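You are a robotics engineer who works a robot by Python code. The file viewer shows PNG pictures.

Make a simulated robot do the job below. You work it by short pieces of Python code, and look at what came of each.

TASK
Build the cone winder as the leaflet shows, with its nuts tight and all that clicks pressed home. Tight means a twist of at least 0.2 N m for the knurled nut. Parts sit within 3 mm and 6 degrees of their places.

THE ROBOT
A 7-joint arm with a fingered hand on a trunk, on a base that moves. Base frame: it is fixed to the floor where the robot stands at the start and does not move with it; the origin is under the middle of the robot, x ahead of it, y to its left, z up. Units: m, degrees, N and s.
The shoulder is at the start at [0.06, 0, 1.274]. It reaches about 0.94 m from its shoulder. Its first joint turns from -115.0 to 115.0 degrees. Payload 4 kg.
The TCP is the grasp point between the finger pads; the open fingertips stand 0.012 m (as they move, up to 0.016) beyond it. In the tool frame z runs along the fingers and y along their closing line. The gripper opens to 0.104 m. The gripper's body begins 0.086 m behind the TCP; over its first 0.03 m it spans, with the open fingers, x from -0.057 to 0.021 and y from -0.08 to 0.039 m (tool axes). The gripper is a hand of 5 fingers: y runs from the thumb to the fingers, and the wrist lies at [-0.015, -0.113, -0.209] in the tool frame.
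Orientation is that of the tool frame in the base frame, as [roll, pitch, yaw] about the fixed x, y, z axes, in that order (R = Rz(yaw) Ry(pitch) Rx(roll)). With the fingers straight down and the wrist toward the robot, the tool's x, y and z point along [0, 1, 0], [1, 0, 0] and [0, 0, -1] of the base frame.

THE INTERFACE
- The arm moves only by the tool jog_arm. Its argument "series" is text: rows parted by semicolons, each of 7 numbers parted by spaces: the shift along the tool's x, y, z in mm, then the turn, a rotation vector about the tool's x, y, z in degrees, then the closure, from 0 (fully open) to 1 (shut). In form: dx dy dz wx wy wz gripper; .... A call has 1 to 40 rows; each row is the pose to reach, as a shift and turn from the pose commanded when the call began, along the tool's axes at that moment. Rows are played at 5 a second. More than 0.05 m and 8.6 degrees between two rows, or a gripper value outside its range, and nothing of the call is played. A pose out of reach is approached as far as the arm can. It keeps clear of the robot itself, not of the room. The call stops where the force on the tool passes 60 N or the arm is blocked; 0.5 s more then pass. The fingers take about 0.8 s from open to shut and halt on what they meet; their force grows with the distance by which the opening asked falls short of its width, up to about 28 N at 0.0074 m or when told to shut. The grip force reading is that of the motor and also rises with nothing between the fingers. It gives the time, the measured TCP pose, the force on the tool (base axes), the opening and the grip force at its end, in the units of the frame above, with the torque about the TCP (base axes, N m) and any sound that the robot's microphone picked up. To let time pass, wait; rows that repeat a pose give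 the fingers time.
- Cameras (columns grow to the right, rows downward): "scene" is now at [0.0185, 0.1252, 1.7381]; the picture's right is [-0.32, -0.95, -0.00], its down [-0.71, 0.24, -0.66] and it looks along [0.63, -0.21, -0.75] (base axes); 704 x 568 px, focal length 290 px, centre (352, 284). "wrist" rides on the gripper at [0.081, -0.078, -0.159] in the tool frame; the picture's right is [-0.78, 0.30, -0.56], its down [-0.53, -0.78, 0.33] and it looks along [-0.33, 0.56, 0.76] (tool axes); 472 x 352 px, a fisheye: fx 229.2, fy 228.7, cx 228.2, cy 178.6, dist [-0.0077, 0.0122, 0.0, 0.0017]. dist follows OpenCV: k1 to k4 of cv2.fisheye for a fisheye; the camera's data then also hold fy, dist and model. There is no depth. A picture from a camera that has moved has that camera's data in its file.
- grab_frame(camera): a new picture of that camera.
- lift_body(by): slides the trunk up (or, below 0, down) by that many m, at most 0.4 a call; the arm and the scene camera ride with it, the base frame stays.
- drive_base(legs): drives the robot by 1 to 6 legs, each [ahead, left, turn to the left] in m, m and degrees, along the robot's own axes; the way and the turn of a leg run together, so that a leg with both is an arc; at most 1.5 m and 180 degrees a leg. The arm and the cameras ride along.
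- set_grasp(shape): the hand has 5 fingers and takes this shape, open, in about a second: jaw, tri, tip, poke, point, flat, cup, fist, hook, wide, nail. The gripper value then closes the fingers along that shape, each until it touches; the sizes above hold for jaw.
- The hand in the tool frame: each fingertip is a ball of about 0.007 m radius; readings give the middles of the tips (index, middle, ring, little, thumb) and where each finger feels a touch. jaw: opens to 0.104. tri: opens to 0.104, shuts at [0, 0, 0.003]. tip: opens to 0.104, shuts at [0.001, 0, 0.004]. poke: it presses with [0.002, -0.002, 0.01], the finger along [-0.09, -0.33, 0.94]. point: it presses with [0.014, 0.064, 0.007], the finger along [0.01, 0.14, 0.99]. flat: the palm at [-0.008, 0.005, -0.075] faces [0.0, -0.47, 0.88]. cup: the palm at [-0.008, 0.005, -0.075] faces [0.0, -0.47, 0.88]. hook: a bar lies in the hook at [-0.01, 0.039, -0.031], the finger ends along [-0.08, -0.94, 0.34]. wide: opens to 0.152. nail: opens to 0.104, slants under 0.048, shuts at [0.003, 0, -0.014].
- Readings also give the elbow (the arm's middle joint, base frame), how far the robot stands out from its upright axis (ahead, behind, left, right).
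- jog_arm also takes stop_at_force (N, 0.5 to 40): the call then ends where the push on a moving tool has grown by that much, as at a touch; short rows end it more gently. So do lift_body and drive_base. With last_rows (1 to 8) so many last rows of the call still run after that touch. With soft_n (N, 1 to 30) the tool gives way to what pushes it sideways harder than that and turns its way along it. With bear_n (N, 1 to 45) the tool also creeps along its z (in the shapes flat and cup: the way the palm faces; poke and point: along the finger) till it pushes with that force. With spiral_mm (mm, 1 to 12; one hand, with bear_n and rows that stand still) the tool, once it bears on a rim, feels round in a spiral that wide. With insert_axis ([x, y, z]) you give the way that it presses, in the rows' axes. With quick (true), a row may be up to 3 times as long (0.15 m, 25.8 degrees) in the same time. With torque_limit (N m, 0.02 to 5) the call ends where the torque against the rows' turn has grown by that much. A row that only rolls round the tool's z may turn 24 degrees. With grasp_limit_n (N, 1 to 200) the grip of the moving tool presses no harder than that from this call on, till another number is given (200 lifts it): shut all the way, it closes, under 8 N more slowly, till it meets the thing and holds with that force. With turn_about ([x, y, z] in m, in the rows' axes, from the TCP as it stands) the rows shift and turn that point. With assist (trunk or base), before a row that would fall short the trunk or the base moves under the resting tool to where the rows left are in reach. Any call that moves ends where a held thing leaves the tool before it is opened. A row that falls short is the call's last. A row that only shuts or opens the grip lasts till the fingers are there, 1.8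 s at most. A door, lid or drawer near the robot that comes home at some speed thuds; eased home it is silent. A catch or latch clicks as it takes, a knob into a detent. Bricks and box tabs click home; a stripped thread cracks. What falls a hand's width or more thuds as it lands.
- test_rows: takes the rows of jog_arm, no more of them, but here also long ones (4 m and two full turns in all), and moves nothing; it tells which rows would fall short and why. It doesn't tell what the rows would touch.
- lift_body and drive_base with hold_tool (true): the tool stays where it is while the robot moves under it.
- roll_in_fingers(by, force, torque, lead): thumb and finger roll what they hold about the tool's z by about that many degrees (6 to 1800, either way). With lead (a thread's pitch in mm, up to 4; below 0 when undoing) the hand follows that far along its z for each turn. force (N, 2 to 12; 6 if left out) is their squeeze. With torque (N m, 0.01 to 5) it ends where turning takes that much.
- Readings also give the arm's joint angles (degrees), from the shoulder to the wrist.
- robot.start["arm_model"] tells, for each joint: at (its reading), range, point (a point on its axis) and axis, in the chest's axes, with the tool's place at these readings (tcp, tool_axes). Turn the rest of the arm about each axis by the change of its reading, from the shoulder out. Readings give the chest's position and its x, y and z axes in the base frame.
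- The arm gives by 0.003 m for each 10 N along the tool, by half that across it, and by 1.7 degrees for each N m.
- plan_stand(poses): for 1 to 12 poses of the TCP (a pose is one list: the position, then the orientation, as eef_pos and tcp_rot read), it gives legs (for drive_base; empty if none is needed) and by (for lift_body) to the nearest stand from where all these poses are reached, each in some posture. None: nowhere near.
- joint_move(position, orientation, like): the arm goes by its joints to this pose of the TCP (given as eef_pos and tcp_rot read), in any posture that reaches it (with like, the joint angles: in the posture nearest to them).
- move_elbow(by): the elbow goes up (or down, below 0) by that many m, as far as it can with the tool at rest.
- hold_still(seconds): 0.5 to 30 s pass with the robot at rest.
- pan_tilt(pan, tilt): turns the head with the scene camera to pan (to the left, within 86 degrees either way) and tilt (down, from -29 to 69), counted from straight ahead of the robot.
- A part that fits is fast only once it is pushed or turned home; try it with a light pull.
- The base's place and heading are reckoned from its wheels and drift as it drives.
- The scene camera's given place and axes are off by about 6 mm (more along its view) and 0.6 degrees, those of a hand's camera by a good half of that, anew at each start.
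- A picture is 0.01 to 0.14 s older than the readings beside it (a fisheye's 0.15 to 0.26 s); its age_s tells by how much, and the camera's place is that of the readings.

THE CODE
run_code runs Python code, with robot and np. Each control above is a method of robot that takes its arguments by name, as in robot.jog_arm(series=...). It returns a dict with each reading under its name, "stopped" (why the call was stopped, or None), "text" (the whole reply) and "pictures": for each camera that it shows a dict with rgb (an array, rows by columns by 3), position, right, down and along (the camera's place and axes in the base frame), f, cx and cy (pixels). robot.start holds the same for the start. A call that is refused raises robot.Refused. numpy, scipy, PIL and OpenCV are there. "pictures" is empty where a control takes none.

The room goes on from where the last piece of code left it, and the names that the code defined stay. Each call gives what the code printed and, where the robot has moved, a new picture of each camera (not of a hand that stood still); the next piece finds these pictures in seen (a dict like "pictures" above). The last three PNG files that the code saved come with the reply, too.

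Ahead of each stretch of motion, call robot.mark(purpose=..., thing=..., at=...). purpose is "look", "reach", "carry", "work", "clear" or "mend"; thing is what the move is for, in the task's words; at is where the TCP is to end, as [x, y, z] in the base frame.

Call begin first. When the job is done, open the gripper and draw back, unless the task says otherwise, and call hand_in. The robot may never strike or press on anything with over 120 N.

Request:
begin()

```text
The code runs in /workdir/runs/start0.
clock: 0.0
eef_pos: [0.2663, -0.3616, 1.1314]
tcp_rot: [180.0, -0.1, 90.1]
contact_force: [0.0, -0.5, 0.1]
torque: [-0.01, 0.01, 0.01]
opening: 0.1034
gripper_force: 0.0
shape: jaw
fingertips: [[0.0061, 0.0581, 0.0034], [-0.0105, 0.0588, 0.0042], [-0.0282, 0.0587, 0.0006], [-0.0431, 0.0569, -0.0187], [0.0002, -0.0582, 0.002]]
joint angles: [84.0, 24.5, 9.2, 111.8, 48.2, 45.1, -111.3]
elbow: [0.0733, -0.1451, 1.5895]
trunk travel left (down, up): [-0.854, 0.136]
robot x, y, heading: [0.0018, 0.0005, -0.0]
stands out: [0.342, 0.276, 0.276, 0.433]
chest position: [0.0, 0.0008, 1.2739]
chest axes: [[1.0, 0.0, -0.0003], [0.0, 1.0, 0.0006], [0.0003, -0.0006, 1.0]]
head pan, tilt: [-18.8, 48.4]
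at 0 s; pictures: scene, wrist
```

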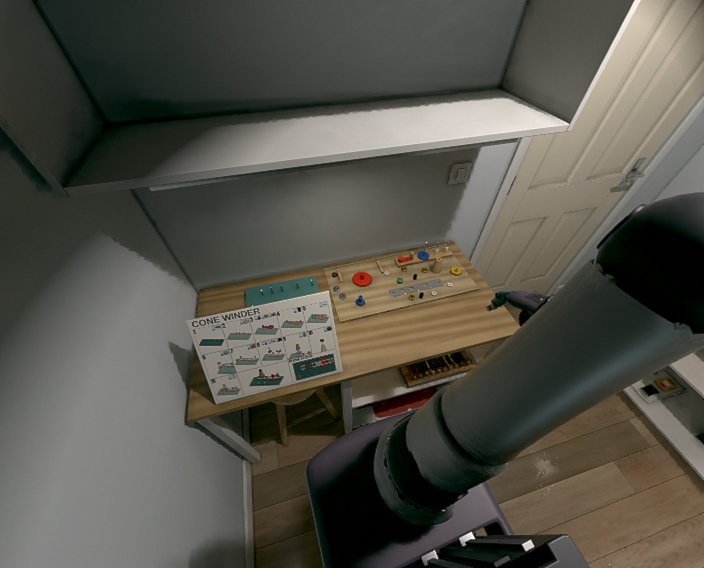

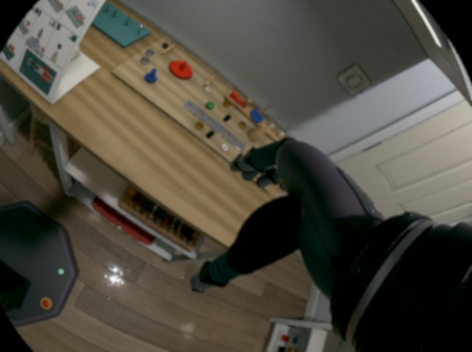

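```python
import numpy as np, cv2
from PIL import Image
s=robot.start
print({k:v for k,v in s.items() if k not in ('pictures','text')})
for k,p in s['pictures'].items():
    print(k,{a:b for a,b in p.items() if a!='rgb'},p['rgb'].shape)
def crop(img,x0,y0,x1,y1,sc,name):
    c=Image.fromarray(img[y0:y1,x0:x1]).resize((int((x1-x0)*sc),int((y1-y0)*sc)),Image.LANCZOS); c.save(name)
crop(s['pictures']['scene']['rgb'],180,230,500,430,4,'a.png')
crop(s['pictures']['scene']['rgb'],180,285,350,410,7,'b.png')
```

```text
{'stopped': None, 'clock': 0.0, 'eef_pos': [0.2663, -0.3616, 1.1314], 'tcp_rot': [180.0, -0.1, 90.1], 'contact_force': [0.0, -0.5, 0.1], 'torque': [-0.01, 0.01, 0.01], 'opening': 0.1034, 'gripper_force': 0.0, 'shape': 'jaw', 'fingertips': [[0.0061, 0.0581, 0.0034], [-0.0105, 0.0588, 0.0042], [-0.0282, 0.0587, 0.0006], [-0.0431, 0.0569, -0.0187], [0.0002, -0.0582, 0.002]], 'joint angles': [84.0, 24.5, 9.2, 111.8, 48.2, 45.1, -111.3], 'elbow': [0.0733, -0.1451, 1.5895], 'trunk travel left (down, up)': [-0.854, 0.136], 'robot x, y, heading': [0.0018, 0.0005, -0.0], 'stands out': [0.342, 0.276, 0.276, 0.433], 'chest position': [0.0, 0.0008, 1.2739], 'chest axes': [[1.0, 0.0, -0.0003], [0.0, 1.0, 0.0006], [0.0003, -0.0006, 1.0]], 'head pan, tilt': [-18.8, 48.4], 'arm_model': {'at': [83.99, 24.52, 9.21, 111.82, 48.22, 45.13, -111.3], 'range': [[-112.0, 112.0], [-18.0, 155.0], [-147.0, 147.0], [2.0, 152.0], [-164.0, 164.0], [-115.0, 115.0], [-172.0, 172.0]], 'point': [[0.0596, 0.0007, -0.0999], [0.0596, 0.0008, 0.0001], [0.0641, -0.0425, 0.0957], [0.0747, -0.1434, 0.3187], [0.0992, -0.2174, 0.2383], [0.1514, -0.3747, 0.0674], [0.1936, -0.3747, 0.0115]], 'axis': [[0.0003, -0.0006, -1.0], [0.9945, 0.1048, 0.0003], [0.0432, -0.4121, 0.9101], [0.9664, 0.2483, 0.0666], [0.2192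, -0.6607, -0.7179], [0.744, -0.3628, 0.5611], [0.6019, -0.0005, -0.7985]], 'slides': [False, False, False, False, False, False, False], 'tcp': [0.2649, -0.3598, -0.1418], 'tool_axes': [[-0.0001, 1.0, -0.0007], [1.0, 0.0001, 0.0001], [0.0001, -0.0007, -1.0]]}}
scene {'position': array([0.0185, 0.1252, 1.7381]), 'right': array([-3.221e-01, -9.467e-01, -5.000e-04]), 'down': array([-0.7087,  0.2414, -0.663 ]), 'along': array([ 0.6278, -0.2132, -0.7487]), 'f': 289.6, 'cx': 352.0, 'cy': 284.0, 'age_s': 0.047} (568, 704, 3)
wrist {'position': array([ 0.1869, -0.2799,  1.2906]), 'right': array([ 0.296 , -0.7766,  0.5561]), 'down': array([-0.7765, -0.5347, -0.3333]), 'along': array([ 0.5562, -0.3331, -0.7613]), 'f': 229.2, 'cx': 228.2, 'cy': 178.6, 'fy': 228.7, 'dist': array([-0.0077,  0.0122,  0.    ,  0.0017]), 'model': 'fisheye', 'age_s': 0.221} (352, 472, 3)
at 0 s; pictures: a.png, b.png
```

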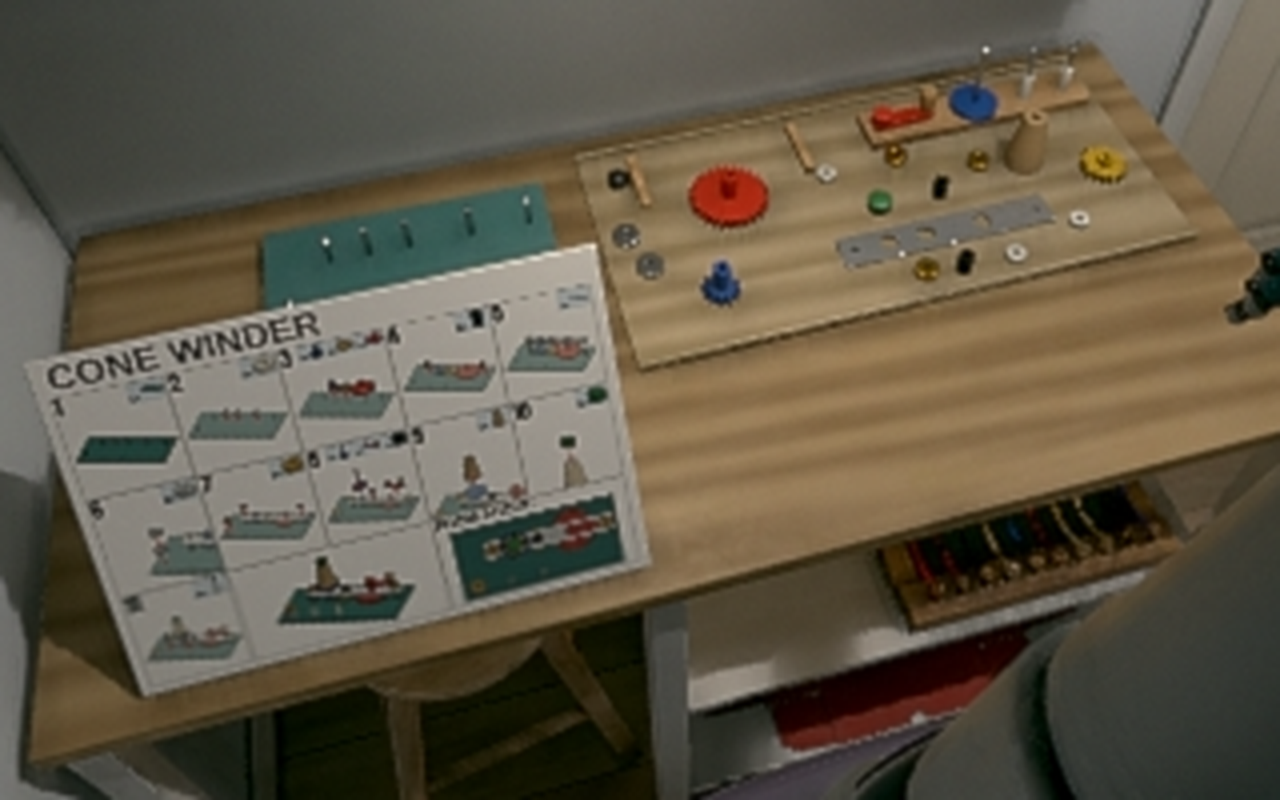

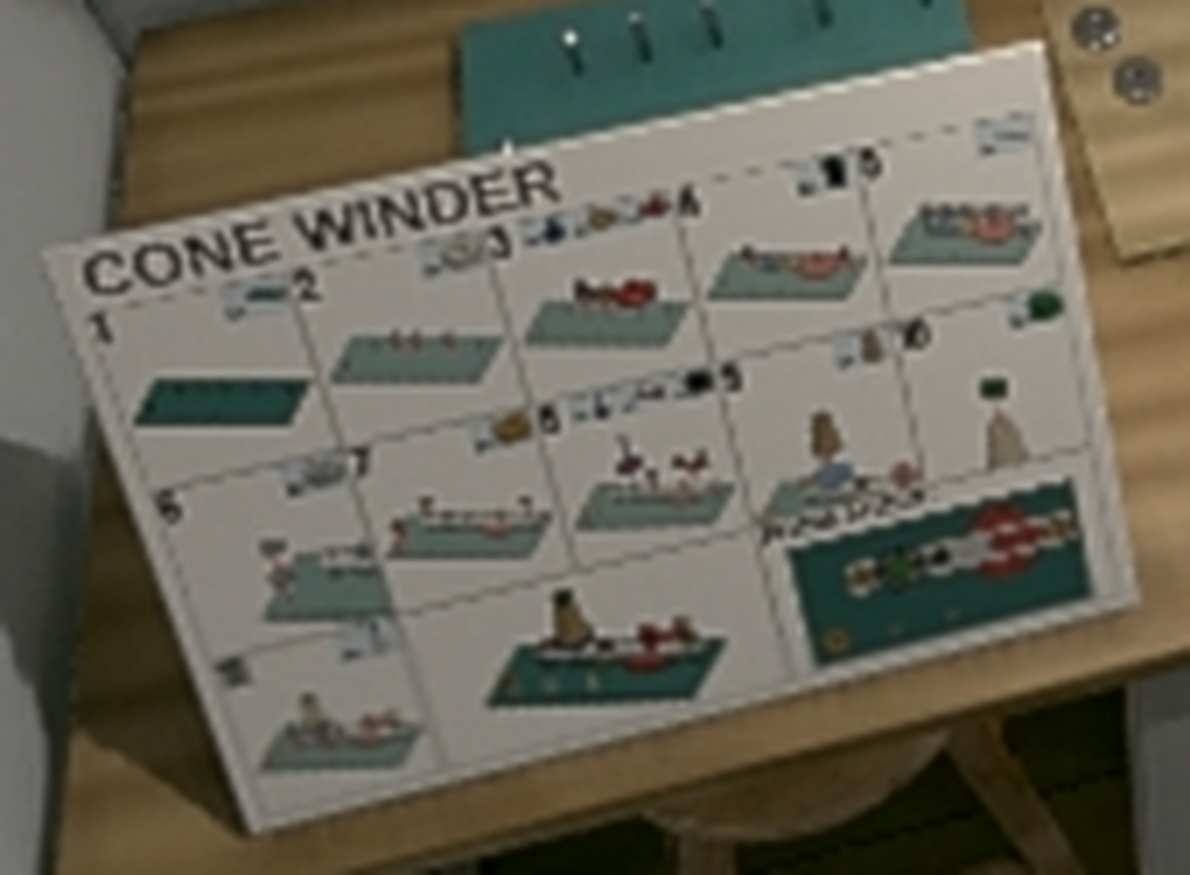

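```python
from scipy.spatial.transform import Rotation as Rot
def camR(p): return np.stack([p['right'],p['down'],p['along']],1)
def ray(p,u,v):
    if p.get('model')=='fisheye':
        K=np.array([[p['f'],0,p['cx']],[0,p['fy'],p['cy']],[0,0,1.]])
        x=(u-p['cx'])/p['f']; y=(v-p['cy'])/p['fy']; td=np.hypot(x,y); t=td; k=p['dist']
        for _ in range(10):
            t=td/(1+k[0]*t**2+k[1]*t**4+k[2]*t**6+k[3]*t**8)
        d=np.array([np.sin(t)*x/max(td,1e-9),np.sin(t)*y/max(td,1e-9),np.cos(t)])
    else:
        d=np.array([(u-p['cx'])/p['f'],(v-p['cy'])/p['f'],1.]); d/=np.linalg.norm(d)
    d=camR(p)@d
    return np.array(p['position']),d/np.linalg.norm(d)
def proj(p,X):
    X=np.asarray(X,float); c=(X-p['position'])@camR(p)
    if p.get('model')=='fisheye':
        r=np.hypot(c[...,0],c[...,1]); t=np.arctan2(r,c[...,2]); k=p['dist']
        td=t*(1+k[0]*t**2+k[1]*t**4+k[2]*t**6+k[3]*t**8); r=np.maximum(r,1e-12)
        return np.stack([p['cx']+p['f']*td*c[...,0]/r,p['cy']+p['fy']*td*c[...,1]/r],-1)
    return np.stack([p['cx']+p['f']*c[...,0]/c[...,2],p['cy']+p['f']*c[...,1]/c[...,2]],-1)
def onz(p,u,v,z):
    o,d=ray(p,u,v); return o+d*(z-o[2])/d[2]
def tri(obs):
    A=np.zeros((3,3));b=np.zeros(3)
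    for p,u,v in obs:
        o,d=ray(p,u,v); M=np.eye(3)-np.outer(d,d); A+=M;b+=M@o
    X=np.linalg.solve(A,b)
    return X,[np.round(proj(p,X)-[u,v],1) for p,u,v in obs]
np.set_printoptions(precision=4,suppress=True,linewidth=150)
S0=s['pictures']['scene'];W0=s['pictures']['wrist']
print('red',tri([(S0,362,279.5),(W0,180.5,69.5)]))
print('blue',tri([(S0,360,301.5),(W0,150.5,77)]))
print('green',tri([(S0,399.7,280.3),(W0,210,105)]))
print('leaflet br',tri([(S0,342.5,371.5),(W0,51,102)]))
print('switch',tri([(S0,458,173),(W0,353,79)]))
for n,(u,v) in dict(a=(187,421),b=(198,290),c=(453,241),d=(517,333),plateL=(245.5,289),plateR=(316,276),tr1=(324,268),tr2=(340,322),tr3=(479,289),lf=(216,403.5),lf2=(342.5,371.5)).items():
    print(n,onz(S0,u,v,0.75))
crop(W0['rgb'],0,0,300,200,4,'a.png')
crop(S0['rgb'],0,0,704,568,2,'b.png')
```

```text
red (array([ 0.8195, -0.1926,  0.7911]), [array([-0.2,  0.8]), array([ 0.9, -0.4])])
blue (array([ 0.7015, -0.1409,  0.7962]), [array([-0.1,  1. ]), array([ 1.2, -0.8])])
green (array([ 0.7605, -0.3472,  0.7913]), [array([-0.3,  0.9]), array([ 1.2, -0.5])])
leaflet br (array([0.4403, 0.0164, 0.7914]), [array([0.1, 0.4]), array([ 0.3, -0.4])])
switch (array([ 0.9559, -0.6551,  1.1438]), [array([-0.5,  0.3]), array([0.5, 0.2])])
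a [0.4614 0.5349 0.75  ]
b [1.0354 0.5079 0.75  ]
c [ 0.9614 -0.7547  0.75  ]
d [ 0.3907 -0.6914  0.75  ]
plateL [0.9729 0.3061 0.75  ]
plateR [ 0.9486 -0.0131  0.75  ]
tr1 [ 0.9873 -0.0622  0.75  ]
tr2 [ 0.6666 -0.0431  0.75  ]
tr3 [ 0.6349 -0.6859  0.75  ]
lf [0.489  0.4452 0.75  ]
lf2 [0.4602 0.0115 0.75  ]
at 0 s; pictures: a.png, b.png
```

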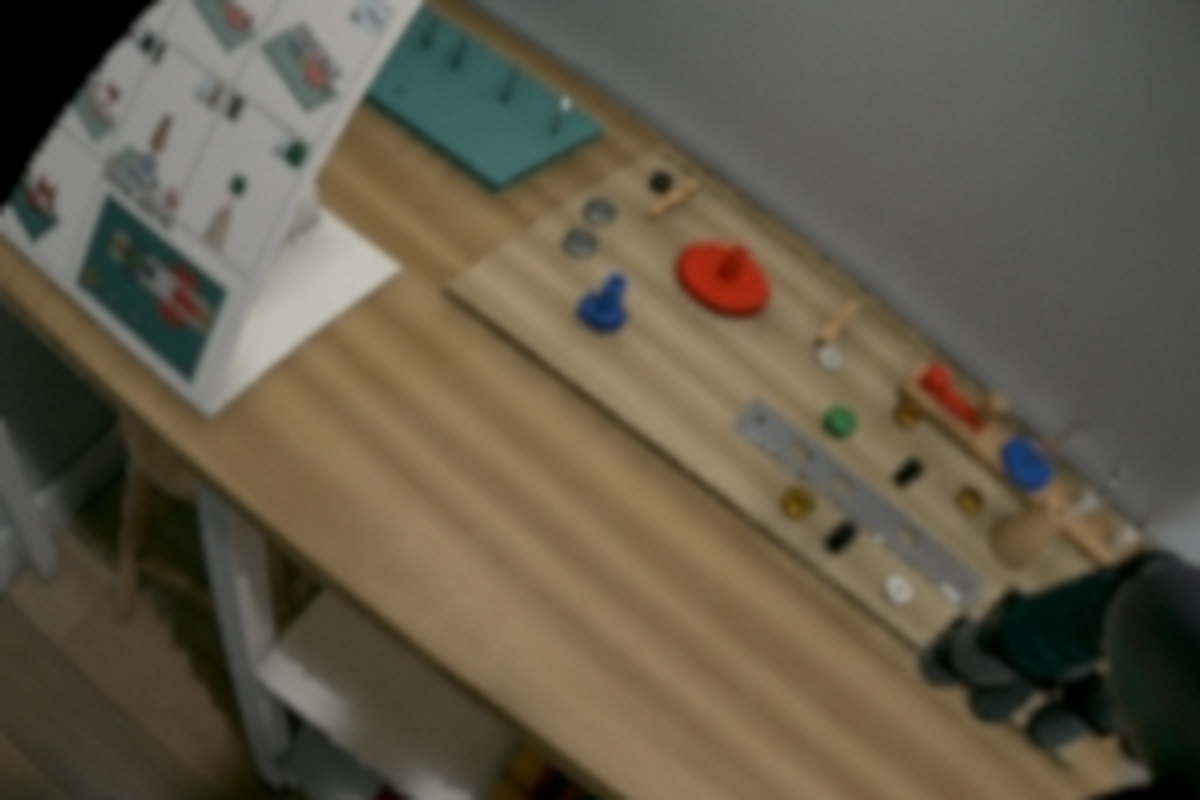

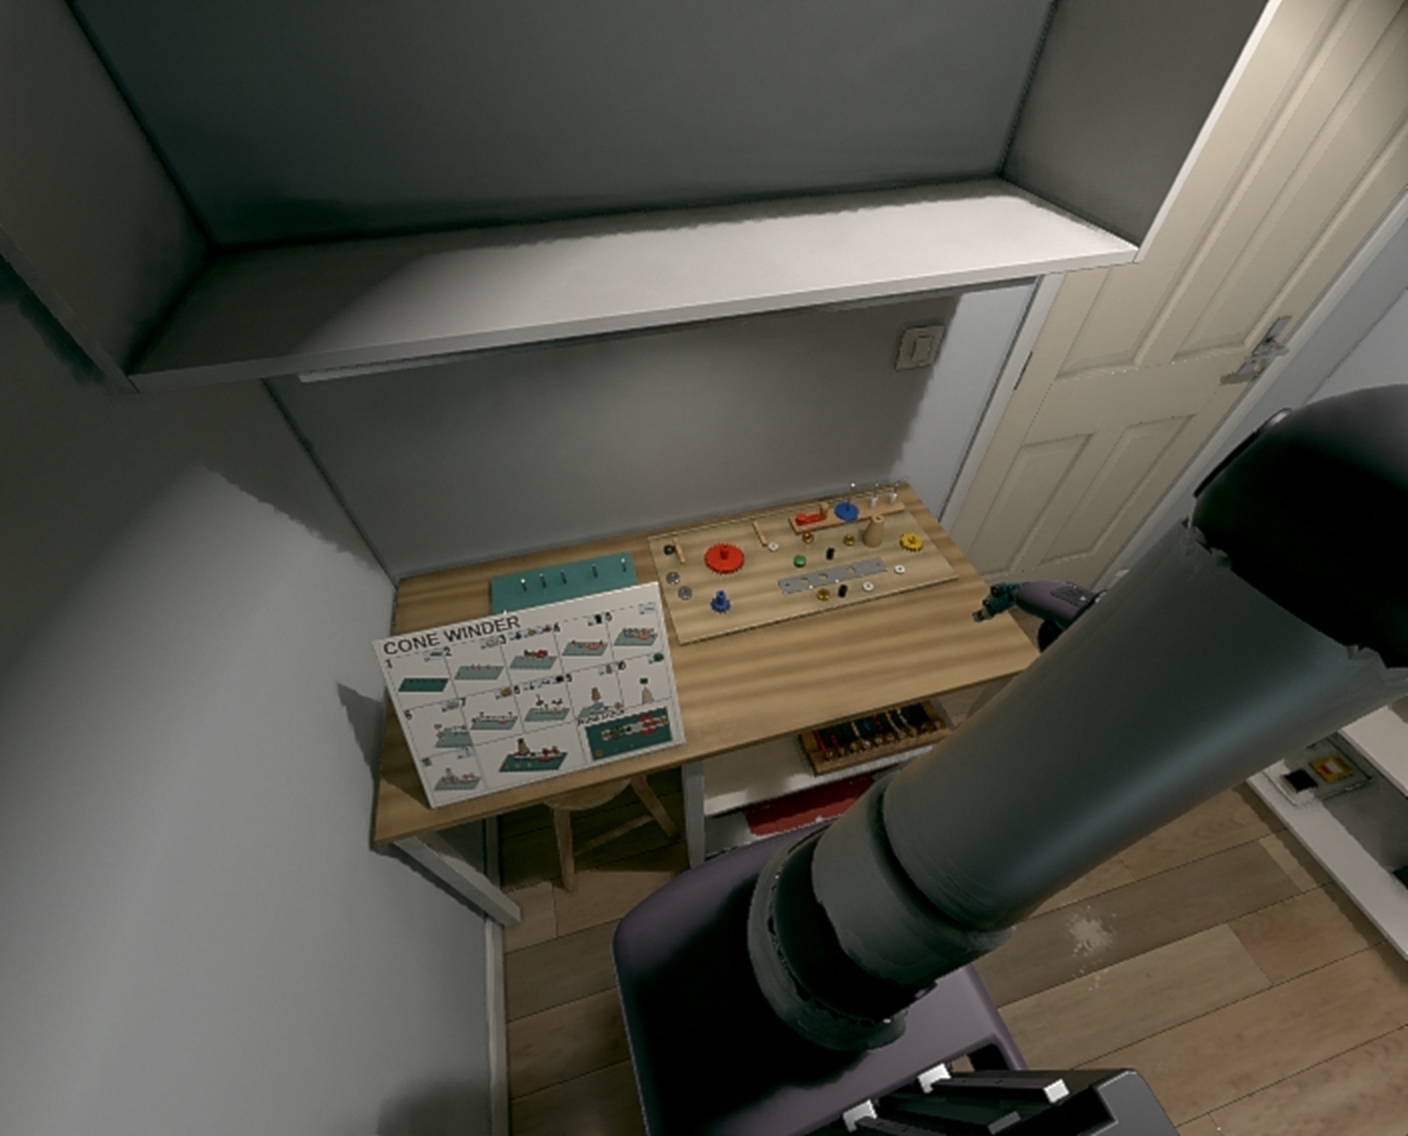

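```python
ZT=0.782
for n,(u,v) in dict(a=(187,421),b=(198,290),c=(453,241),d=(517,333),e=(345,379),plateL=(245.5,289),plateR=(316,276),tr1=(324,268),tr2=(340,322),tr3=(479,289),lf=(216,403.5),lf2=(342.5,371.5),cone=(436,270),yel=(455.5,271),crank=(405,259),pin1=(436.5,253),pin2=(446.5,250)).items():
    print(n,onz(S0,u,v,ZT))
# leaflet rectangle
from scipy.optimize import least_squares
px=np.array([[216,403.5],[342.5,371.5],[329,291],[186.3,320]])
def corners(q):
    x,y,yaw,tilt,w,h=q
    ex=np.array([np.sin(yaw),-np.cos(yaw),0]); f=np.array([np.cos(yaw),np.sin(yaw),0]); ey=f*np.cos(tilt)+np.array([0,0,np.sin(tilt)])
    o=np.array([x,y,ZT+0.003]); return np.array([o,o+w*ex,o+w*ex+h*ey,o+h*ey])
r=least_squares(lambda q:(proj(S0,corners(q))-px).ravel(),[.47,.43,0,1,.42,.3]); print(r.x,np.degrees(r.x[2:4]),r.fun); print(corners(r.x))
LQ=r.x
# shelf back edge on the wall
def onplane(p,u,v,P,n):
    o,d=ray(p,u,v); return o+d*((P-o)@n)/(d@n)
b=onz(S0,198,290,ZT);c=onz(S0,453,241,ZT); n=np.cross(c-b,[0,0,1]);
A=onplane(S0,108,123,b,n);B=onplane(S0,501,88,b,n);print(A,B)
print(onz(S0,65,187,A[2]),onz(S0,569,124,B[2]))
print(onz(S0,235,415,0),onz(S0,250,460,0))
```

```text
a [0.4471 0.5216 0.782 ]
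b [1.0025 0.4955 0.782 ]
c [ 0.9309 -0.7262  0.782 ]
d [ 0.3786 -0.665   0.782 ]
e [0.4174 0.0152 0.782 ]
plateL [0.942  0.3002 0.782 ]
plateR [ 0.9184 -0.0086  0.782 ]
tr1 [ 0.9559 -0.0561  0.782 ]
tr2 [ 0.6456 -0.0376  0.782 ]
tr3 [ 0.6149 -0.6597  0.782 ]
lf [0.4737 0.4348 0.782 ]
lf2 [0.4459 0.0152 0.782 ]
cone [ 0.777 -0.541  0.782]
yel [ 0.7424 -0.6225  0.782 ]
crank [ 0.8895 -0.4379  0.782 ]
pin1 [ 0.8784 -0.6016  0.782 ]
pin2 [ 0.8818 -0.6591  0.782 ]
[ 0.4722  0.4339 -0.0657  1.0483  0.4194  0.3008] [-3.7661 60.0634] [ 0.0103  0.0227  0.0145 -0.0296 -0.0109  0.0435 -0.0113 -0.0358]
[[0.4722 0.4339 0.785 ]
 [0.4446 0.0155 0.785 ]
 [0.5945 0.0056 1.0457]
 [0.622  0.4241 1.0457]]
[1.0008 0.4672 1.4497] [ 0.9317 -0.7123  1.447 ]
[0.6678 0.4783 1.4497] [ 0.6103 -0.678   1.447 ]
[0.7436 0.5869 0.    ] [0.4873 0.5281 0.    ]
at 0 s; pictures: none, as the robot has not moved
```

```python
import time
def grab(cam,n=1):
    ims=[]
    for i in range(n):
        r=robot.grab_frame(camera=cam); p=r['pictures'][cam]; ims.append(p['rgb'].astype(np.float32))
    p=dict(p); p['stack']=np.array(ims); p['avg']=np.mean(ims,0); return p
t=time.time(); w=grab('wrist',12); print(time.time()-t)
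print(w['stack'].std(0)[50:150,100:250].mean((0,1)))
sc=grab('scene',6); print(sc['stack'].std(0)[250:350,200:450].mean((0,1)))
def deconv(img,sig=1.0,k=0.003):
    img=np.pad(img,((16,16),(16,16),(0,0)),mode='reflect')
    H,W=img.shape[:2]; fy=np.fft.fftfreq(H)[:,None]; fx=np.fft.fftfreq(W)[None]
    G=np.exp(-2*np.pi**2*sig**2*(fx**2+fy**2)); F=G/(G*G+k)*(1+k)
    out=np.stack([np.fft.ifft2(np.fft.fft2(img[...,c])*F).real for c in range(3)],-1)
    return out[16:-16,16:-16]
def u8(x): return np.clip(x,0,255).astype(np.uint8)
crop(u8(deconv(w['avg'],1.0,0.004)),0,0,300,200,4,'a.png')
crop(u8(deconv(w['avg'],1.3,0.004)),0,0,300,200,4,'b.png')
print(robot.grab_frame(camera='scene')['text'])
```

```text
7.485466957092285
[4.4647 3.8975 3.0801]
[0.661  0.663  0.6612]
taken
at 0 s; pictures: a.png, b.png
```

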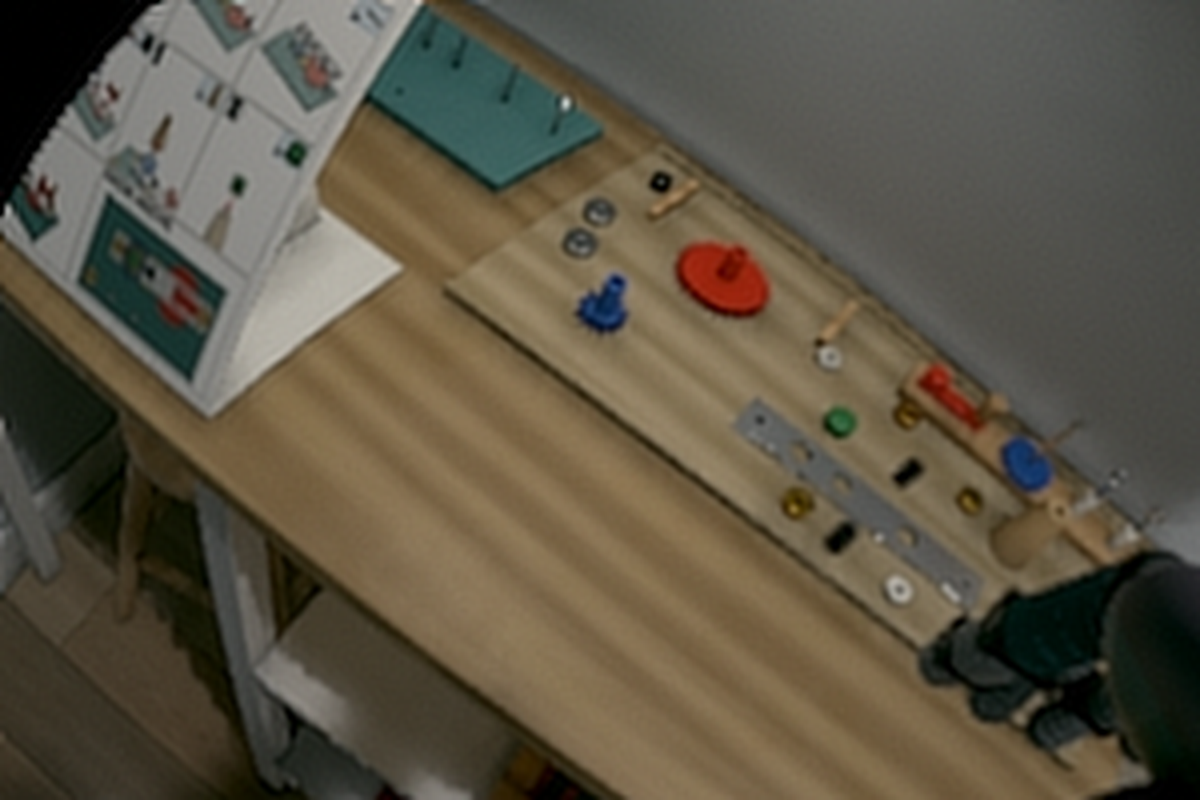

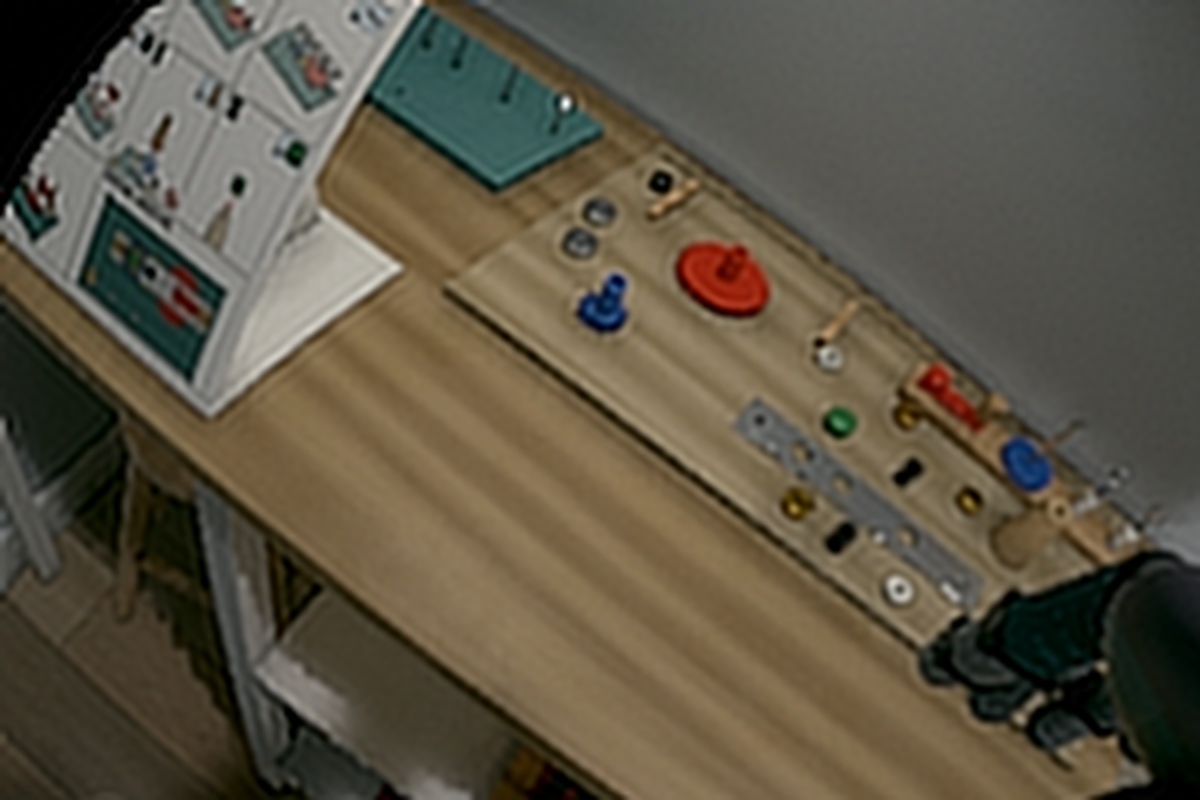

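```python
AM=s['arm_model']
Q0=np.radians(AM['at']); AX=np.array(AM['axis']); AX/=np.linalg.norm(AX,axis=1)[:,None]; PT=np.array(AM['point']); RNG=np.radians(AM['range'])
T0=np.eye(4); U,_,Vt=np.linalg.svd(np.array(AM['tool_axes']).T); T0[:3,:3]=U@Vt; T0[:3,3]=AM['tcp']
def fk(q,pts=False):
    T=np.eye(4); P=[];A=[]
    for i in range(7):
        P.append(T[:3,:3]@PT[i]+T[:3,3]); A.append(T[:3,:3]@AX[i])
        R=Rot.from_rotvec(AX[i]*(q[i]-Q0[i])).as_matrix(); M=np.eye(4); M[:3,:3]=R; M[:3,3]=PT[i]-R@PT[i]; T=T@M
    return (T@T0,np.array(P),np.array(A)) if pts else T@T0
def Rdown(yaw): # tool z down; yaw=0: tool y along +x of base
    return Rot.from_euler('xyz',[180,0,90+yaw],degrees=True).as_matrix()
def ik(p,R,chest,q0=None,heading=0,w=0.0):
    Rh=Rot.from_euler('z',heading,degrees=True).as_matrix()
    pl=Rh.T@(np.array(p)-chest); Rl=Rh.T@R
    q=np.array(Q0 if q0 is None else q0,float)
    for it in range(200):
        T,P,A=fk(q,True); e=np.r_[pl-T[:3,3],0.2*Rot.from_matrix(Rl@T[:3,:3].T).as_rotvec()]
        if np.linalg.norm(e)<1e-4: break
        J=np.vstack([np.cross(A,T[:3,3]-P).T,0.2*A.T]); dq=J.T@np.linalg.solve(J@J.T+1e-4*np.eye(6),e)
        dq*=min(1,0.2/np.abs(dq).max()); q=np.clip(q+dq,RNG[:,0],RNG[:,1])
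    T,P,A=fk(q,True)
    return q,np.linalg.norm(e),P@Rh.T+chest
print(np.linalg.norm(PT[3]-PT[1]),np.linalg.norm(PT[5]-PT[3]))
for n,(u,v) in dict(p1=(262.3,295.3),p2=(272,293),p3=(282,291),p4=(297.5,288),p5=(312,285)).items(): print(n,onz(S0,u,v,0.79))
for n,(u,v) in dict(hole=(100,23),cFR=(124,46),cBR=(150,32),p5=(138.5,33),p4=(126,25),p3=(114,17)).items(): print(n,onz(W0,u,v,0.79))
parts=dict(blackcap=(334.5,275),sw1=(336.5,289),sw2=(342.5,296.5),blue=(360,302),red=(362,279.5),ww1=(386.5,273.5),ww2=(434,293),ww3=(449.7,284.5),green=(399.7,280.5),sp1=(415,278),sp2=(421.3,296.5),n1=(404,269.5),n2=(424.5,270.3),n3=(411.8,297.5),bridge=(416,288),yellow=(455.7,271),cone=(436,270),crank=(401,260),spindle=(423.5,256),pin1=(436.7,253),pin2=(446.7,250.5))
for n,(u,v) in parts.items(): print(n,onz(S0,u,v,0.79))
```

```text
0.350039440634909 0.3500489537193333
p1 [0.8754 0.2347 0.79  ]
p2 [0.8749 0.194  0.79  ]
p3 [0.8723 0.1518 0.79  ]
p4 [0.8676 0.0855 0.79  ]
p5 [0.8642 0.0222 0.79  ]
hole [0.7883 0.1546 0.79  ]
cFR [0.7537 0.0103 0.79  ]
cBR [0.8993 0.0009 0.79  ]
p5 [0.8555 0.024  0.79  ]
p4 [0.8562 0.0855 0.79  ]
p3 [0.8597 0.1494 0.79  ]
blackcap [ 0.8901 -0.0877  0.79  ]
sw1 [ 0.8078 -0.0723  0.79  ]
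sw2 [ 0.7598 -0.0843  0.79  ]
blue [ 0.7085 -0.1441  0.79  ]
red [ 0.8244 -0.1953  0.79  ]
ww1 [ 0.8232 -0.3127  0.79  ]
ww2 [ 0.6525 -0.4586  0.79  ]
ww3 [ 0.6732 -0.5475  0.79  ]
green [ 0.7651 -0.351   0.79  ]
sp1 [ 0.7568 -0.4219  0.79  ]
sp2 [ 0.6528 -0.3984  0.79  ]
n1 [ 0.8207 -0.3985  0.79  ]
n2 [ 0.7859 -0.4848  0.79  ]
n3 [ 0.6608 -0.3581  0.79  ]
bridge [ 0.7025 -0.399   0.79  ]
yellow [ 0.7361 -0.6171  0.79  ]
cone [ 0.7706 -0.5354  0.79  ]
crank [ 0.8821 -0.4123  0.79  ]
spindle [ 0.8725 -0.526   0.79  ]
pin1 [ 0.8709 -0.5964  0.79  ]
pin2 [ 0.8711 -0.6516  0.79  ]
at 0 s; pictures: none, as the robot has not moved
```

```python
ST=dict(s)   # last readings
def upd(r):
    global ST
    ST={**ST,**{k:v for k,v in r.items() if k!='pictures'}}; return r
def cur():
    return np.array(ST['eef_pos']),Rot.from_euler('xyz',ST['tcp_rot'],degrees=True).as_matrix()
def brief(r,keys=('stopped','clock','eef_pos','tcp_rot','contact_force','torque','opening','gripper_force')):
    print({k:r.get(k) for k in keys})
p,R=cur()
CAMP=R.T@(W0['position']-p); CAMR=R.T@camR(W0); print(CAMP,CAMR.T)
def wcam(p,R,cp=None,cr=None):
    cp=CAMP if cp is None else cp; cr=CAMR if cr is None else cr
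    M=R@cr; return dict(position=p+R@cp,right=M[:,0],down=M[:,1],along=M[:,2],f=W0['f'],fy=W0['fy'],cx=W0['cx'],cy=W0['cy'],dist=W0['dist'],model='fisheye')
LC=corners(LQ); LE=(LC[1]-LC[0])/LQ[4]; LU=(LC[3]-LC[0])/LQ[5]; LN=np.cross(LE,LU); print(LN)
def dleaf(X):
    d=X-LC[0]; a=d@LE;b=d@LU;c=d@LN
    return np.sqrt((a-np.clip(a,0,LQ[4]))**2+(b-np.clip(b,0,LQ[5]))**2+c**2)
mask=np.zeros((352,472),np.uint8); cv2.fillPoly(mask,[np.array([[225,160],[250,140],[295,135],[345,165],[385,210],[472,210],[472,352],[325,352],[300,262],[240,280],[200,298],[185,280],[220,245],[260,200],[228,175]])],1)
mask[(W0['rgb'].sum(2)<6)]=1
gx,gy=np.meshgrid(np.linspace(0.02,0.40,14),np.linspace(0.02,0.26,9)); GP=LC[0]+gx.reshape(-1,1)*LE+gy.reshape(-1,1)*LU
BOX=np.array([[x,y,z] for x in(-.058,.024) for y in(-.068,0,.065) for z in(-.129,-.06,.01)])
def viewres(p,R):
    c=wcam(p,R); uv=proj(c,GP); a=(proj(c,GP+1e-3*LE)-uv); b=(proj(c,GP+1e-3*LU)-uv)
    res=np.minimum(np.linalg.norm(a,axis=1),np.linalg.norm(b,axis=1))
    ok=(uv[:,0]>4)&(uv[:,0]<467)&(uv[:,1]>4)&(uv[:,1]<347)
    ii=np.clip(uv.astype(int),0,[471,351]); ok&=mask[ii[:,1],ii[:,0]]==0
    return res*ok
def clear(p,R):
    B=p+BOX@R.T; wr=p+R@np.array([-.015,-.113,-.209]); cm=p+R@CAMP
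    return min(dleaf(B).min(),dleaf(wr)-.055,dleaf(cm)-.035,B[:,2].min()-ZT)
rng=np.random.default_rng(0); cands=[]
for i in range(30000):
    p=np.array([rng.uniform(.36,.56),rng.uniform(-.08,.36),rng.uniform(.83,1.05)]); yaw=rng.uniform(-40,50); lean=rng.uniform(0,30)
    R=Rot.from_euler('y',-lean,degrees=True).as_matrix()@Rdown(yaw)
    if clear(p,R)<0.03: continue
    cands.append((p,yaw,lean,R,viewres(p,R)))
V=np.array([c[4] for c in cands]); print(len(V))
best=[]
top=np.argsort(-V.mean(1))[:1500]
for i in top:
    sc_=np.sqrt(np.maximum(V[i],V[top])).mean(1); j=sc_.argmax(); best.append((sc_[j],i,top[j]))
best.sort(reverse=True)
for b in best[:5]:
    print(round(b[0]**2,3),[(cands[k][0],round(cands[k][1]),round(cands[k][2])) for k in b[1:]])
print(np.maximum(V[best[0][1]],V[best[0][2]]).reshape(9,14)[::-1].round(2))
```

```text
[ 0.0821 -0.0793 -0.1591] [[-0.7761  0.2946 -0.5575]
 [-0.5339 -0.7774  0.3324]
 [-0.3354  0.5556  0.7607]]
[-0.8647  0.0569  0.499 ]
13107
0.871 [(array([0.4507, 0.2684, 0.9138]), -37, 29), (array([0.4229, 0.0791, 0.916 ]), -38, 16)]
0.871 [(array([0.4229, 0.0791, 0.916 ]), -38, 16), (array([0.4507, 0.2684, 0.9138]), -37, 29)]
0.864 [(array([0.4158, 0.0965, 0.8875]), -39, 29), (array([0.4507, 0.2684, 0.9138]), -37, 29)]
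0.859 [(array([0.429 , 0.2657, 0.8939]), -31, 29), (array([0.4229, 0.0791, 0.916 ]), -38, 16)]
0.857 [(array([0.4416, 0.2154, 0.9416]), -36, 18), (array([0.4229, 0.0791, 0.916 ]), -38, 16)]
[[0.99 0.97 0.93 0.9  0.86 0.82 0.75 1.1  1.06 1.01 0.97 0.91 0.82 0.73]
 [1.02 1.03 1.   0.97 0.91 1.05 1.08 1.1  1.1  1.06 1.   0.91 0.82 0.73]
 [1.02 1.04 1.02 0.98 0.92 1.02 1.06 1.09 1.09 1.05 0.99 0.91 0.81 0.72]
 [1.01 1.03 1.02 0.98 0.92 0.98 1.03 1.06 1.06 1.03 0.97 0.89 0.8  0.71]
 [1.   1.02 1.01 0.97 0.91 0.95 0.99 1.02 1.02 1.   0.94 0.87 0.78 0.7 ]
 [0.97 0.99 0.98 0.95 0.89 0.91 0.95 0.97 0.96 0.93 0.89 0.84 0.76 0.69]
 [0.94 0.94 0.91 0.88 0.85 0.87 0.9  0.88 0.86 0.84 0.81 0.78 0.74 0.67]
 [0.87 0.85 0.82 0.8  0.77 0.82 0.8  0.78 0.76 0.74 0.72 0.7  0.68 0.65]
 [0.78 0.76 0.73 0.71 0.69 0.72 0.71 0.69 0.67 0.65 0.64 0.62 0.   0.59]]
at 0 s; pictures: none, as the robot has not moved
```

```python
from scipy.spatial.transform import Slerp
CMD=dict(p=cur()[0],R=cur()[1],g=0.0)
def rows_text(poses,p0,R0):
    out=[]
    for p,R,g in poses:
        d=R0.T@(p-p0)*1000; w=np.degrees(Rot.from_matrix(R0.T@R).as_rotvec())
        out.append('%.2f %.2f %.2f %.3f %.3f %.3f %.4f'%(*d,*w,min(1,max(0,g))))
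    return '; '.join(out)
def plan(wps,R1=None,g1=None,v=0.04,blend=0.04,acc=0.012,gspan=(0,1),rspan=(0,1),wmax=7.0,p0=None,R0=None):
    p0=CMD['p'] if p0 is None else p0; R0=CMD['R'] if R0 is None else R0; g0=CMD['g']
    R1=R0 if R1 is None else R1; g1=g0 if g1 is None else g1
    P=[np.array(p0,float)]+[np.array(w,float) for w in wps]
    pts=[P[0]]
    for i in range(1,len(P)-1):
        a=P[i-1]-P[i]; b=P[i+1]-P[i]; la=np.linalg.norm(a); lb=np.linalg.norm(b)
        if la<1e-6 or lb<1e-6: continue
        A=P[i]+a/la*min(blend,la/2); B=P[i]+b/lb*min(blend,lb/2)
        for t in np.linspace(0,1,15): pts.append((1-t)**2*A+2*t*(1-t)*P[i]+t*t*B)
    pts.append(P[-1]); pts=np.array(pts); sl=np.r_[0,np.cumsum(np.linalg.norm(np.diff(pts,axis=0),axis=1)+1e-9)]; L=sl[-1]
    rv=Rot.from_matrix(R0.T@R1).as_rotvec(); ang=np.degrees(np.linalg.norm(rv))
    for n in range(1,200):
        k=np.arange(1,n+1); sp=np.minimum(np.minimum(k,n+1-k)*acc,v)
        f=np.cumsum(sp)/sp.sum(); fr=np.clip((np.r_[0,f]-rspan[0])/(rspan[1]-rspan[0]),0,1)
        if sp.sum()>=L and np.diff(fr).max()*ang<=wmax: break
    out=[]
    for t,tr in zip(f,fr[1:]):
        p=np.array([np.interp(t*L,sl,pts[:,c]) for c in range(3)]); tg=np.clip((t-gspan[0])/(gspan[1]-gspan[0]),0,1)
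        out.append((p,R0@Rot.from_rotvec(rv*tr).as_matrix(),g0+(g1-g0)*tg))
    return out
def play(poses,quiet=False,**kw):
    for i in range(0,len(poses),40):
        ch=poses[i:i+40]
        r=upd(robot.jog_arm(series=rows_text(ch,CMD['p'],CMD['R']),**kw))
        p,R=cur(); CMD['g']=ch[-1][2]
        if r['stopped'] or any(k in kw for k in('bear_n','soft_n')) or np.linalg.norm(p-ch[-1][0])>0.004:
            CMD['p'],CMD['R']=p,R
        else: CMD['p'],CMD['R']=ch[-1][0].copy(),ch[-1][1].copy()
        if r['stopped']: break
    if not quiet: brief(r)
    return r
def test(poses):
    k=max(1,int(np.ceil(len(poses)/40))); ps=poses[::-1][::k][::-1]
    return robot.test_rows(series=rows_text(ps,CMD['p'],CMD['R']))['text']
def Rlean(yaw,lean): return Rot.from_euler('y',-lean,degrees=True).as_matrix()@Rdown(yaw)
V1=np.array([0.42,0.03,0.92]); RV=Rlean(-30,20)
pl=plan([[0.38,-0.1,0.97],V1],RV,0.7,blend=0.1)
print(len(pl),min(clear(p,R) for p,R,g in pl)); print(viewres(V1,RV).reshape(9,14)[::-1].round(2)); 
tx=test(pl); print(tx)
```

```text
15 0.03736408376931717
[[0.   0.   0.   0.   0.   0.   0.   0.94 0.97 0.95 0.93 0.89 0.86 0.82]
 [0.   0.   0.   0.   0.   0.   0.89 0.94 0.97 0.99 0.98 0.95 0.9  0.84]
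 [0.   0.   0.   0.   0.   0.   0.88 0.93 0.97 0.99 0.99 0.96 0.91 0.84]
 [0.   0.   0.   0.   0.   0.   0.86 0.91 0.95 0.98 0.98 0.95 0.9  0.83]
 [0.   0.   0.   0.   0.   0.   0.84 0.89 0.93 0.96 0.96 0.93 0.88 0.82]
 [0.   0.   0.   0.   0.   0.   0.82 0.87 0.91 0.93 0.93 0.9  0.86 0.8 ]
 [0.   0.   0.   0.   0.   0.   0.8  0.84 0.87 0.88 0.86 0.83 0.81 0.78]
 [0.   0.   0.   0.   0.   0.   0.77 0.81 0.81 0.79 0.77 0.75 0.73 0.71]
 [0.   0.   0.   0.   0.   0.   0.75 0.74 0.72 0.71 0.69 0.68 0.66 0.64]]
would fall short: row 10, 11, 12, 13, 14, 15 (row 10: joint 5 at its end (1 is at the shoulder); short by 0.018 m and 1.0 degrees; another posture of the arm reaches the last pose; with assist the robot looks for a place from which the rows are in reach)
fingertips at the last pose, as now bent (base frame): [[0.471, 0.007, 0.935], [0.464, -0.009, 0.931], [0.454, -0.023, 0.932], [0.439, -0.035, 0.947], [0.372, 0.06, 0.9]]
at 0 s; pictures: scene, wrist
```

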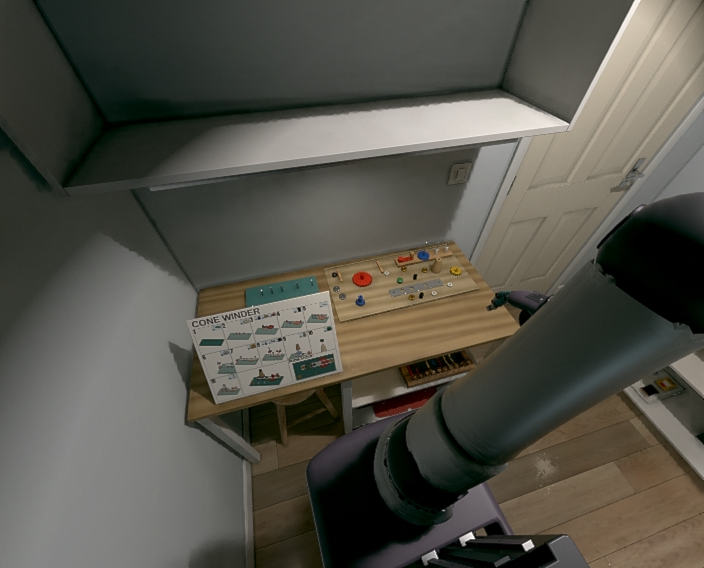

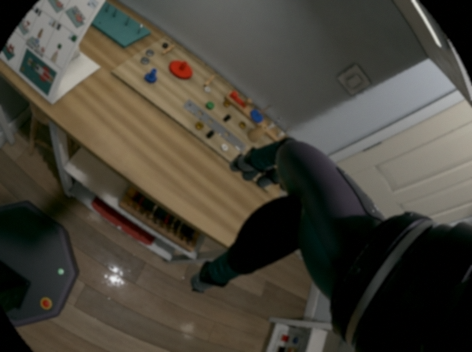

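```python
def follow(poses,chest=None,q=None,heading=None):
    chest=np.array(ST['chest position']) if chest is None else chest
    heading=ST['robot x, y, heading'][2] if heading is None else heading
    q=np.radians(ST['joint angles']) if q is None else q; out=[]
    for p,R,g in poses:
        q,e,P=ik(p,R,chest,q,heading); out.append((q.copy(),e,P))
    return out
for q,e,P in follow(pl): print(np.degrees(q).round(0),round(e,4))
chA=np.array([0.13,-0.03,1.15])
for p in ([0.87,0.23,0.81],[0.87,0.03,0.81],[0.79,0.27,0.81],[0.82,-0.31,0.79],[0.66,-0.46,0.79],[0.71,-0.14,0.8],[0.736,-0.617,0.8]):
    az=np.degrees(np.arctan2(p[1]-chA[1],p[0]-chA[0]-0.06))
    for dy in (-30,0,30):
        q,e,P=ik(p,Rdown(az+dy),chA,np.radians([-az,60,0,60,0,20,0])); print(p,round(az),dy,np.degrees(q).round(0),round(e,4),P[3])
```

```text
[  84.   25.   10.  113.   50.   44. -112.] 0.0
[  84.   25.   12.  117.   54.   40. -115.] 0.0
[  85.   25.   15.  122.   63.   35. -121.] 0.0001
[  87.   26.   21.  128.   76.   29. -132.] 0.0
[  88.   30.   26.  133.   96.   24. -150.] 0.0001
[  82.   33.   25.  137.  121.   27. -171.] 0.0
[  56.   35.    3.  141.  134.   41. -172.] 0.0001
[  39.   41.   -6.  143.  146.   52. -172.] 0.0001
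[  29.   47.   -7.  144.  159.   61. -172.] 0.0001
[   3.   57.  -19.  144.  164.   70. -155.] 0.0323
[  17.   59.    3.  144.  164.   74. -172.] 0.0948
[  17.   63.   12.  144.  164.   80. -172.] 0.1483
[  19.   68.   21.  144.  164.   85. -172.] 0.1897
[  20.   71.   26.  144.  164.   89. -172.] 0.2123
[  21.   73.   29.  143.  164.   90. -172.] 0.2219
[0.87, 0.23, 0.81] 21 -30 [-37.  81. -31.  49.   8.  25.  42.] 0.0 [0.4645 0.18   1.2062]
[0.87, 0.23, 0.81] 21 0 [-19.  76.   1.  52.  -0.  15.  -2.] 0.0 [0.5109 0.0802 1.2352]
[0.87, 0.23, 0.81] 21 30 [ -4.  84.  32.  42.  -8.  30. -45.] 0.0 [ 0.5369 -0.0073  1.1875]
[0.87, 0.03, 0.81] 5 -30 [-26.  75. -31.  64.  10.  17.  40.] 0.0 [0.4945 0.117  1.2402]
[0.87, 0.03, 0.81] 5 0 [-3. 70.  2. 67. -0.  7. -2.] 0.0 [ 0.5172 -0.0146  1.2723]
[0.87, 0.03, 0.81] 5 30 [ 17.  78.  33.  59. -10.  21. -43.] 0.0001 [ 0.5157 -0.1315  1.2256]
[0.79, 0.27, 0.81] 27 -30 [-48.  74. -31.  68.  11.  15.  39.] 0.0 [0.414  0.2209 1.2479]
[0.79, 0.27, 0.81] 27 0 [-24.  68.   2.  70.  -0.   5.  -2.] 0.0 [0.4864 0.1026 1.2805]
[0.79, 0.27, 0.81] 27 30 [ -3.  76.  33.  62. -10.  19. -43.] 0.0001 [ 0.529  -0.0119  1.2337]
[0.82, -0.31, 0.79] -24 -30 [  4.  79. -31.  60.  11.  17.  41.] 0.0 [ 0.5318 -0.0532  1.2194]
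[0.82, -0.31, 0.79] -24 0 [26. 73.  2. 63. -0.  7. -2.] 0.0 [ 0.4896 -0.1779  1.252 ]
[0.82, -0.31, 0.79] -24 30 [ 46.  81.  33.  55. -10.  21. -44.] 0.0001 [ 0.4316 -0.2762  1.2044]
[0.66, -0.46, 0.79] -42 -30 [ 19.  73. -31.  75.  13.   9.  38.] 0.0 [ 0.5075 -0.1359  1.2505]
[0.66, -0.46, 0.79] -42 0 [45. 67.  2. 78. -1. -2. -2.] 0.0 [ 0.4169 -0.2585  1.2852]
[0.66, -0.46, 0.79] -42 30 [ 69.  76.  33.  70. -13.  13. -42.] 0.0001 [ 0.3116 -0.3455  1.2373]
[0.71, -0.14, 0.8] -12 -30 [-17.  64. -29. 100.  18.  -6.  33.] 0.0 [0.4895 0.0633 1.3049]
[0.71, -0.14, 0.8] -12 0 [ 16.  58.   2. 102.  -1. -16.  -2.] 0.0001 [ 0.4747 -0.1088  1.3369]
[0.71, -0.14, 0.8] -12 30 [ 46.  66.  32.  96. -18.  -1. -37.] 0.0 [ 0.4131 -0.2578  1.2926]
[0.736, -0.617, 0.8] -47 -30 [ 46. 105. -30.   2.   3.  53.  46.] 0.1041 [ 0.4261 -0.2706  1.0589]
[0.736, -0.617, 0.8] -47 0 [ 48. 103.   1.   2.   0.  42.  -2.] 0.0424 [ 0.4167 -0.2842  1.0732]
[0.736, -0.617, 0.8] -47 30 [ 49. 108.  29.   2.  -1.  59. -48.] 0.1845 [ 0.4086 -0.2795  1.0411]
at 0 s; pictures: none, as the robot has not moved
```

```python
def plan_k(keys,g1=None,v=0.04,acc=0.012,gspan=(0,1),wmax=7.5,smooth=2):
    # keys: list of (p,R); smooth path through (near) them
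    P=[CMD['p']]+[np.array(k[0],float) for k in keys]; Rs=[CMD['R']]+[k[1] for k in keys]
    rv=np.array([Rot.from_matrix(Rs[0].T@R).as_rotvec() for R in Rs]); X=np.hstack([np.array(P),rv*(v/np.radians(wmax))])
    for _ in range(smooth+1):
        if len(X)<3: break
        Y=[X[0]]
        for i in range(len(X)-1):
            if i>0: Y.append(.75*X[i]+.25*X[i+1])
            if i<len(X)-2: Y.append(.25*X[i]+.75*X[i+1])
        Y.append(X[-1]); X=np.array(Y)
    D=np.diff(X,axis=0); sl=np.r_[0,np.cumsum(np.maximum(np.linalg.norm(D[:,:3],axis=1),np.linalg.norm(D[:,3:],axis=1))+1e-9)]
    for n in range(1,200):
        k=np.arange(1,n+1); sp=np.minimum(np.minimum(k,n+1-k)*acc,v)
        if sp.sum()>=sl[-1]: break
    f=np.cumsum(sp)/sp.sum(); g0=CMD['g']; g1=g0 if g1 is None else g1; out=[]
    for t in f:
        x=np.array([np.interp(t*sl[-1],sl,X[:,c]) for c in range(6)]); tg=np.clip((t-gspan[0])/(gspan[1]-gspan[0]),0,1)
        out.append((x[:3],Rs[0]@Rot.from_rotvec(x[3:]/(v/np.radians(wmax))).as_matrix(),g0+(g1-g0)*tg))
    return out
V2=np.array([0.445,0.24,0.915])
for yaw,lean in ((-30,20),(-20,20)):
  for mid in (([0.40,-0.30,1.02],-60),([0.42,-0.25,1.0],-50)):
    RV=Rlean(yaw,lean)
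    pl=plan_k([(mid[0],Rdown(mid[1])),(V1,RV)],0.7)
    pl2=pl+[(V1+(V2-V1)*t,RV,0.7) for t in np.linspace(.15,1,7)]
    print(yaw,mid,len(pl),min(clear(p,R) for p,R,g in pl2)); print(test(pl2))
    print([np.degrees(q).round(0) for q,e,P in follow(pl2)[::6]])
```

```text
-30 ([0.4, -0.3, 1.02], -60) 18 0.025204289258709628
would fall short: row 15, 16, 17, 18, 19, 20, 21, 22, 23, 24, 25 (row 15: the arm would meet the robot's body; short by 0.038 m and 4.0 degrees; another posture of the arm reaches the last pose; with assist the robot looks for a place from which the rows are in reach)
fingertips at the last pose, as now bent (base frame): [[0.496, 0.217, 0.93], [0.489, 0.201, 0.926], [0.48, 0.187, 0.927], [0.465, 0.175, 0.942], [0.398, 0.27, 0.895]]
[array([  83.,   25.,    9.,  112.,   50.,   43., -110.]), array([  44.,   30.,   -6.,  126.,  148.,   16., -154.]), array([-56.,  92., -59., 137., 164.,  48., -68.]), array([-104.,  112.,  -53.,  131.,  159.,   29.,  -22.]), array([-96.,  84., -48., 109., 141.,  -9., -25.])]
-30 ([0.42, -0.25, 1.0], -50) 16 0.025204289258709628
would fall short: row 13, 14, 15, 16, 17, 18, 19, 20, 21, 22, 23 (row 13: the arm would meet the robot's body; short by 0.031 m and 3.0 degrees; another posture of the arm reaches the last pose; with assist the robot looks for a place from which the rows are in reach)
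fingertips at the last pose, as now bent (base frame): [[0.496, 0.217, 0.93], [0.489, 0.201, 0.926], [0.48, 0.187, 0.927], [0.465, 0.175, 0.942], [0.398, 0.27, 0.895]]
[array([  83.,   25.,   10.,  113.,   50.,   42., -110.]), array([  27.,   36.,  -13.,  129.,  164.,   24., -159.]), array([-85., 114., -57., 136., 164.,  47., -36.]), array([-104.,  102.,  -54.,  125.,  151.,   17.,  -21.])]
-20 ([0.4, -0.3, 1.02], -60) 18 0.025249555715770585
would fall short: row 14, 15, 16, 17, 18, 19, 20, 21, 22, 23, 24, 25 (row 14: the arm would meet the robot's body; short by 0.032 m and 4.0 degrees; another posture of the arm reaches the last pose; with assist the robot looks for a place from which the rows are in reach)
fingertips at the last pose, as now bent (base frame): [[0.499, 0.226, 0.931], [0.495, 0.21, 0.928], [0.488, 0.194, 0.93], [0.475, 0.18, 0.945], [0.394, 0.261, 0.893]]
[array([  83.,   25.,    9.,  112.,   50.,   43., -110.]), array([  44.,   30.,   -6.,  126.,  148.,   16., -154.]), array([-59., 101., -61., 138., 164.,  56., -64.]), array([-112.,  124.,  -52.,  132.,  163.,   37.,  -22.]), array([-103.,   92.,  -54.,  112.,  135.,    2.,  -20.])]
-20 ([0.42, -0.25, 1.0], -50) 16 0.025249555715770585
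would fall short: row 12, 13, 14, 15, 16, 17, 18, 19, 20, 21, 22, 23 (row 12: the arm would meet the robot's body; short by 0.018 m and 2.0 degrees; another posture of the arm reaches the last pose; with assist the robot looks for a place from which the rows are in reach)
fingertips at the last pose, as now bent (base frame): [[0.499, 0.226, 0.931], [0.495, 0.21, 0.928], [0.488, 0.194, 0.93], [0.475, 0.18, 0.945], [0.394, 0.261, 0.893]]
[array([  83.,   25.,   10.,  113.,   50.,   42., -110.]), array([  28.,   36.,  -12.,  129.,  164.,   24., -160.]), array([-100.,  137.,  -56.,  137.,  164.,   58.,  -18.]), array([-111.,  113.,  -56.,  127.,  153.,   27.,  -20.])]
at 0 s; pictures: scene, wrist
```

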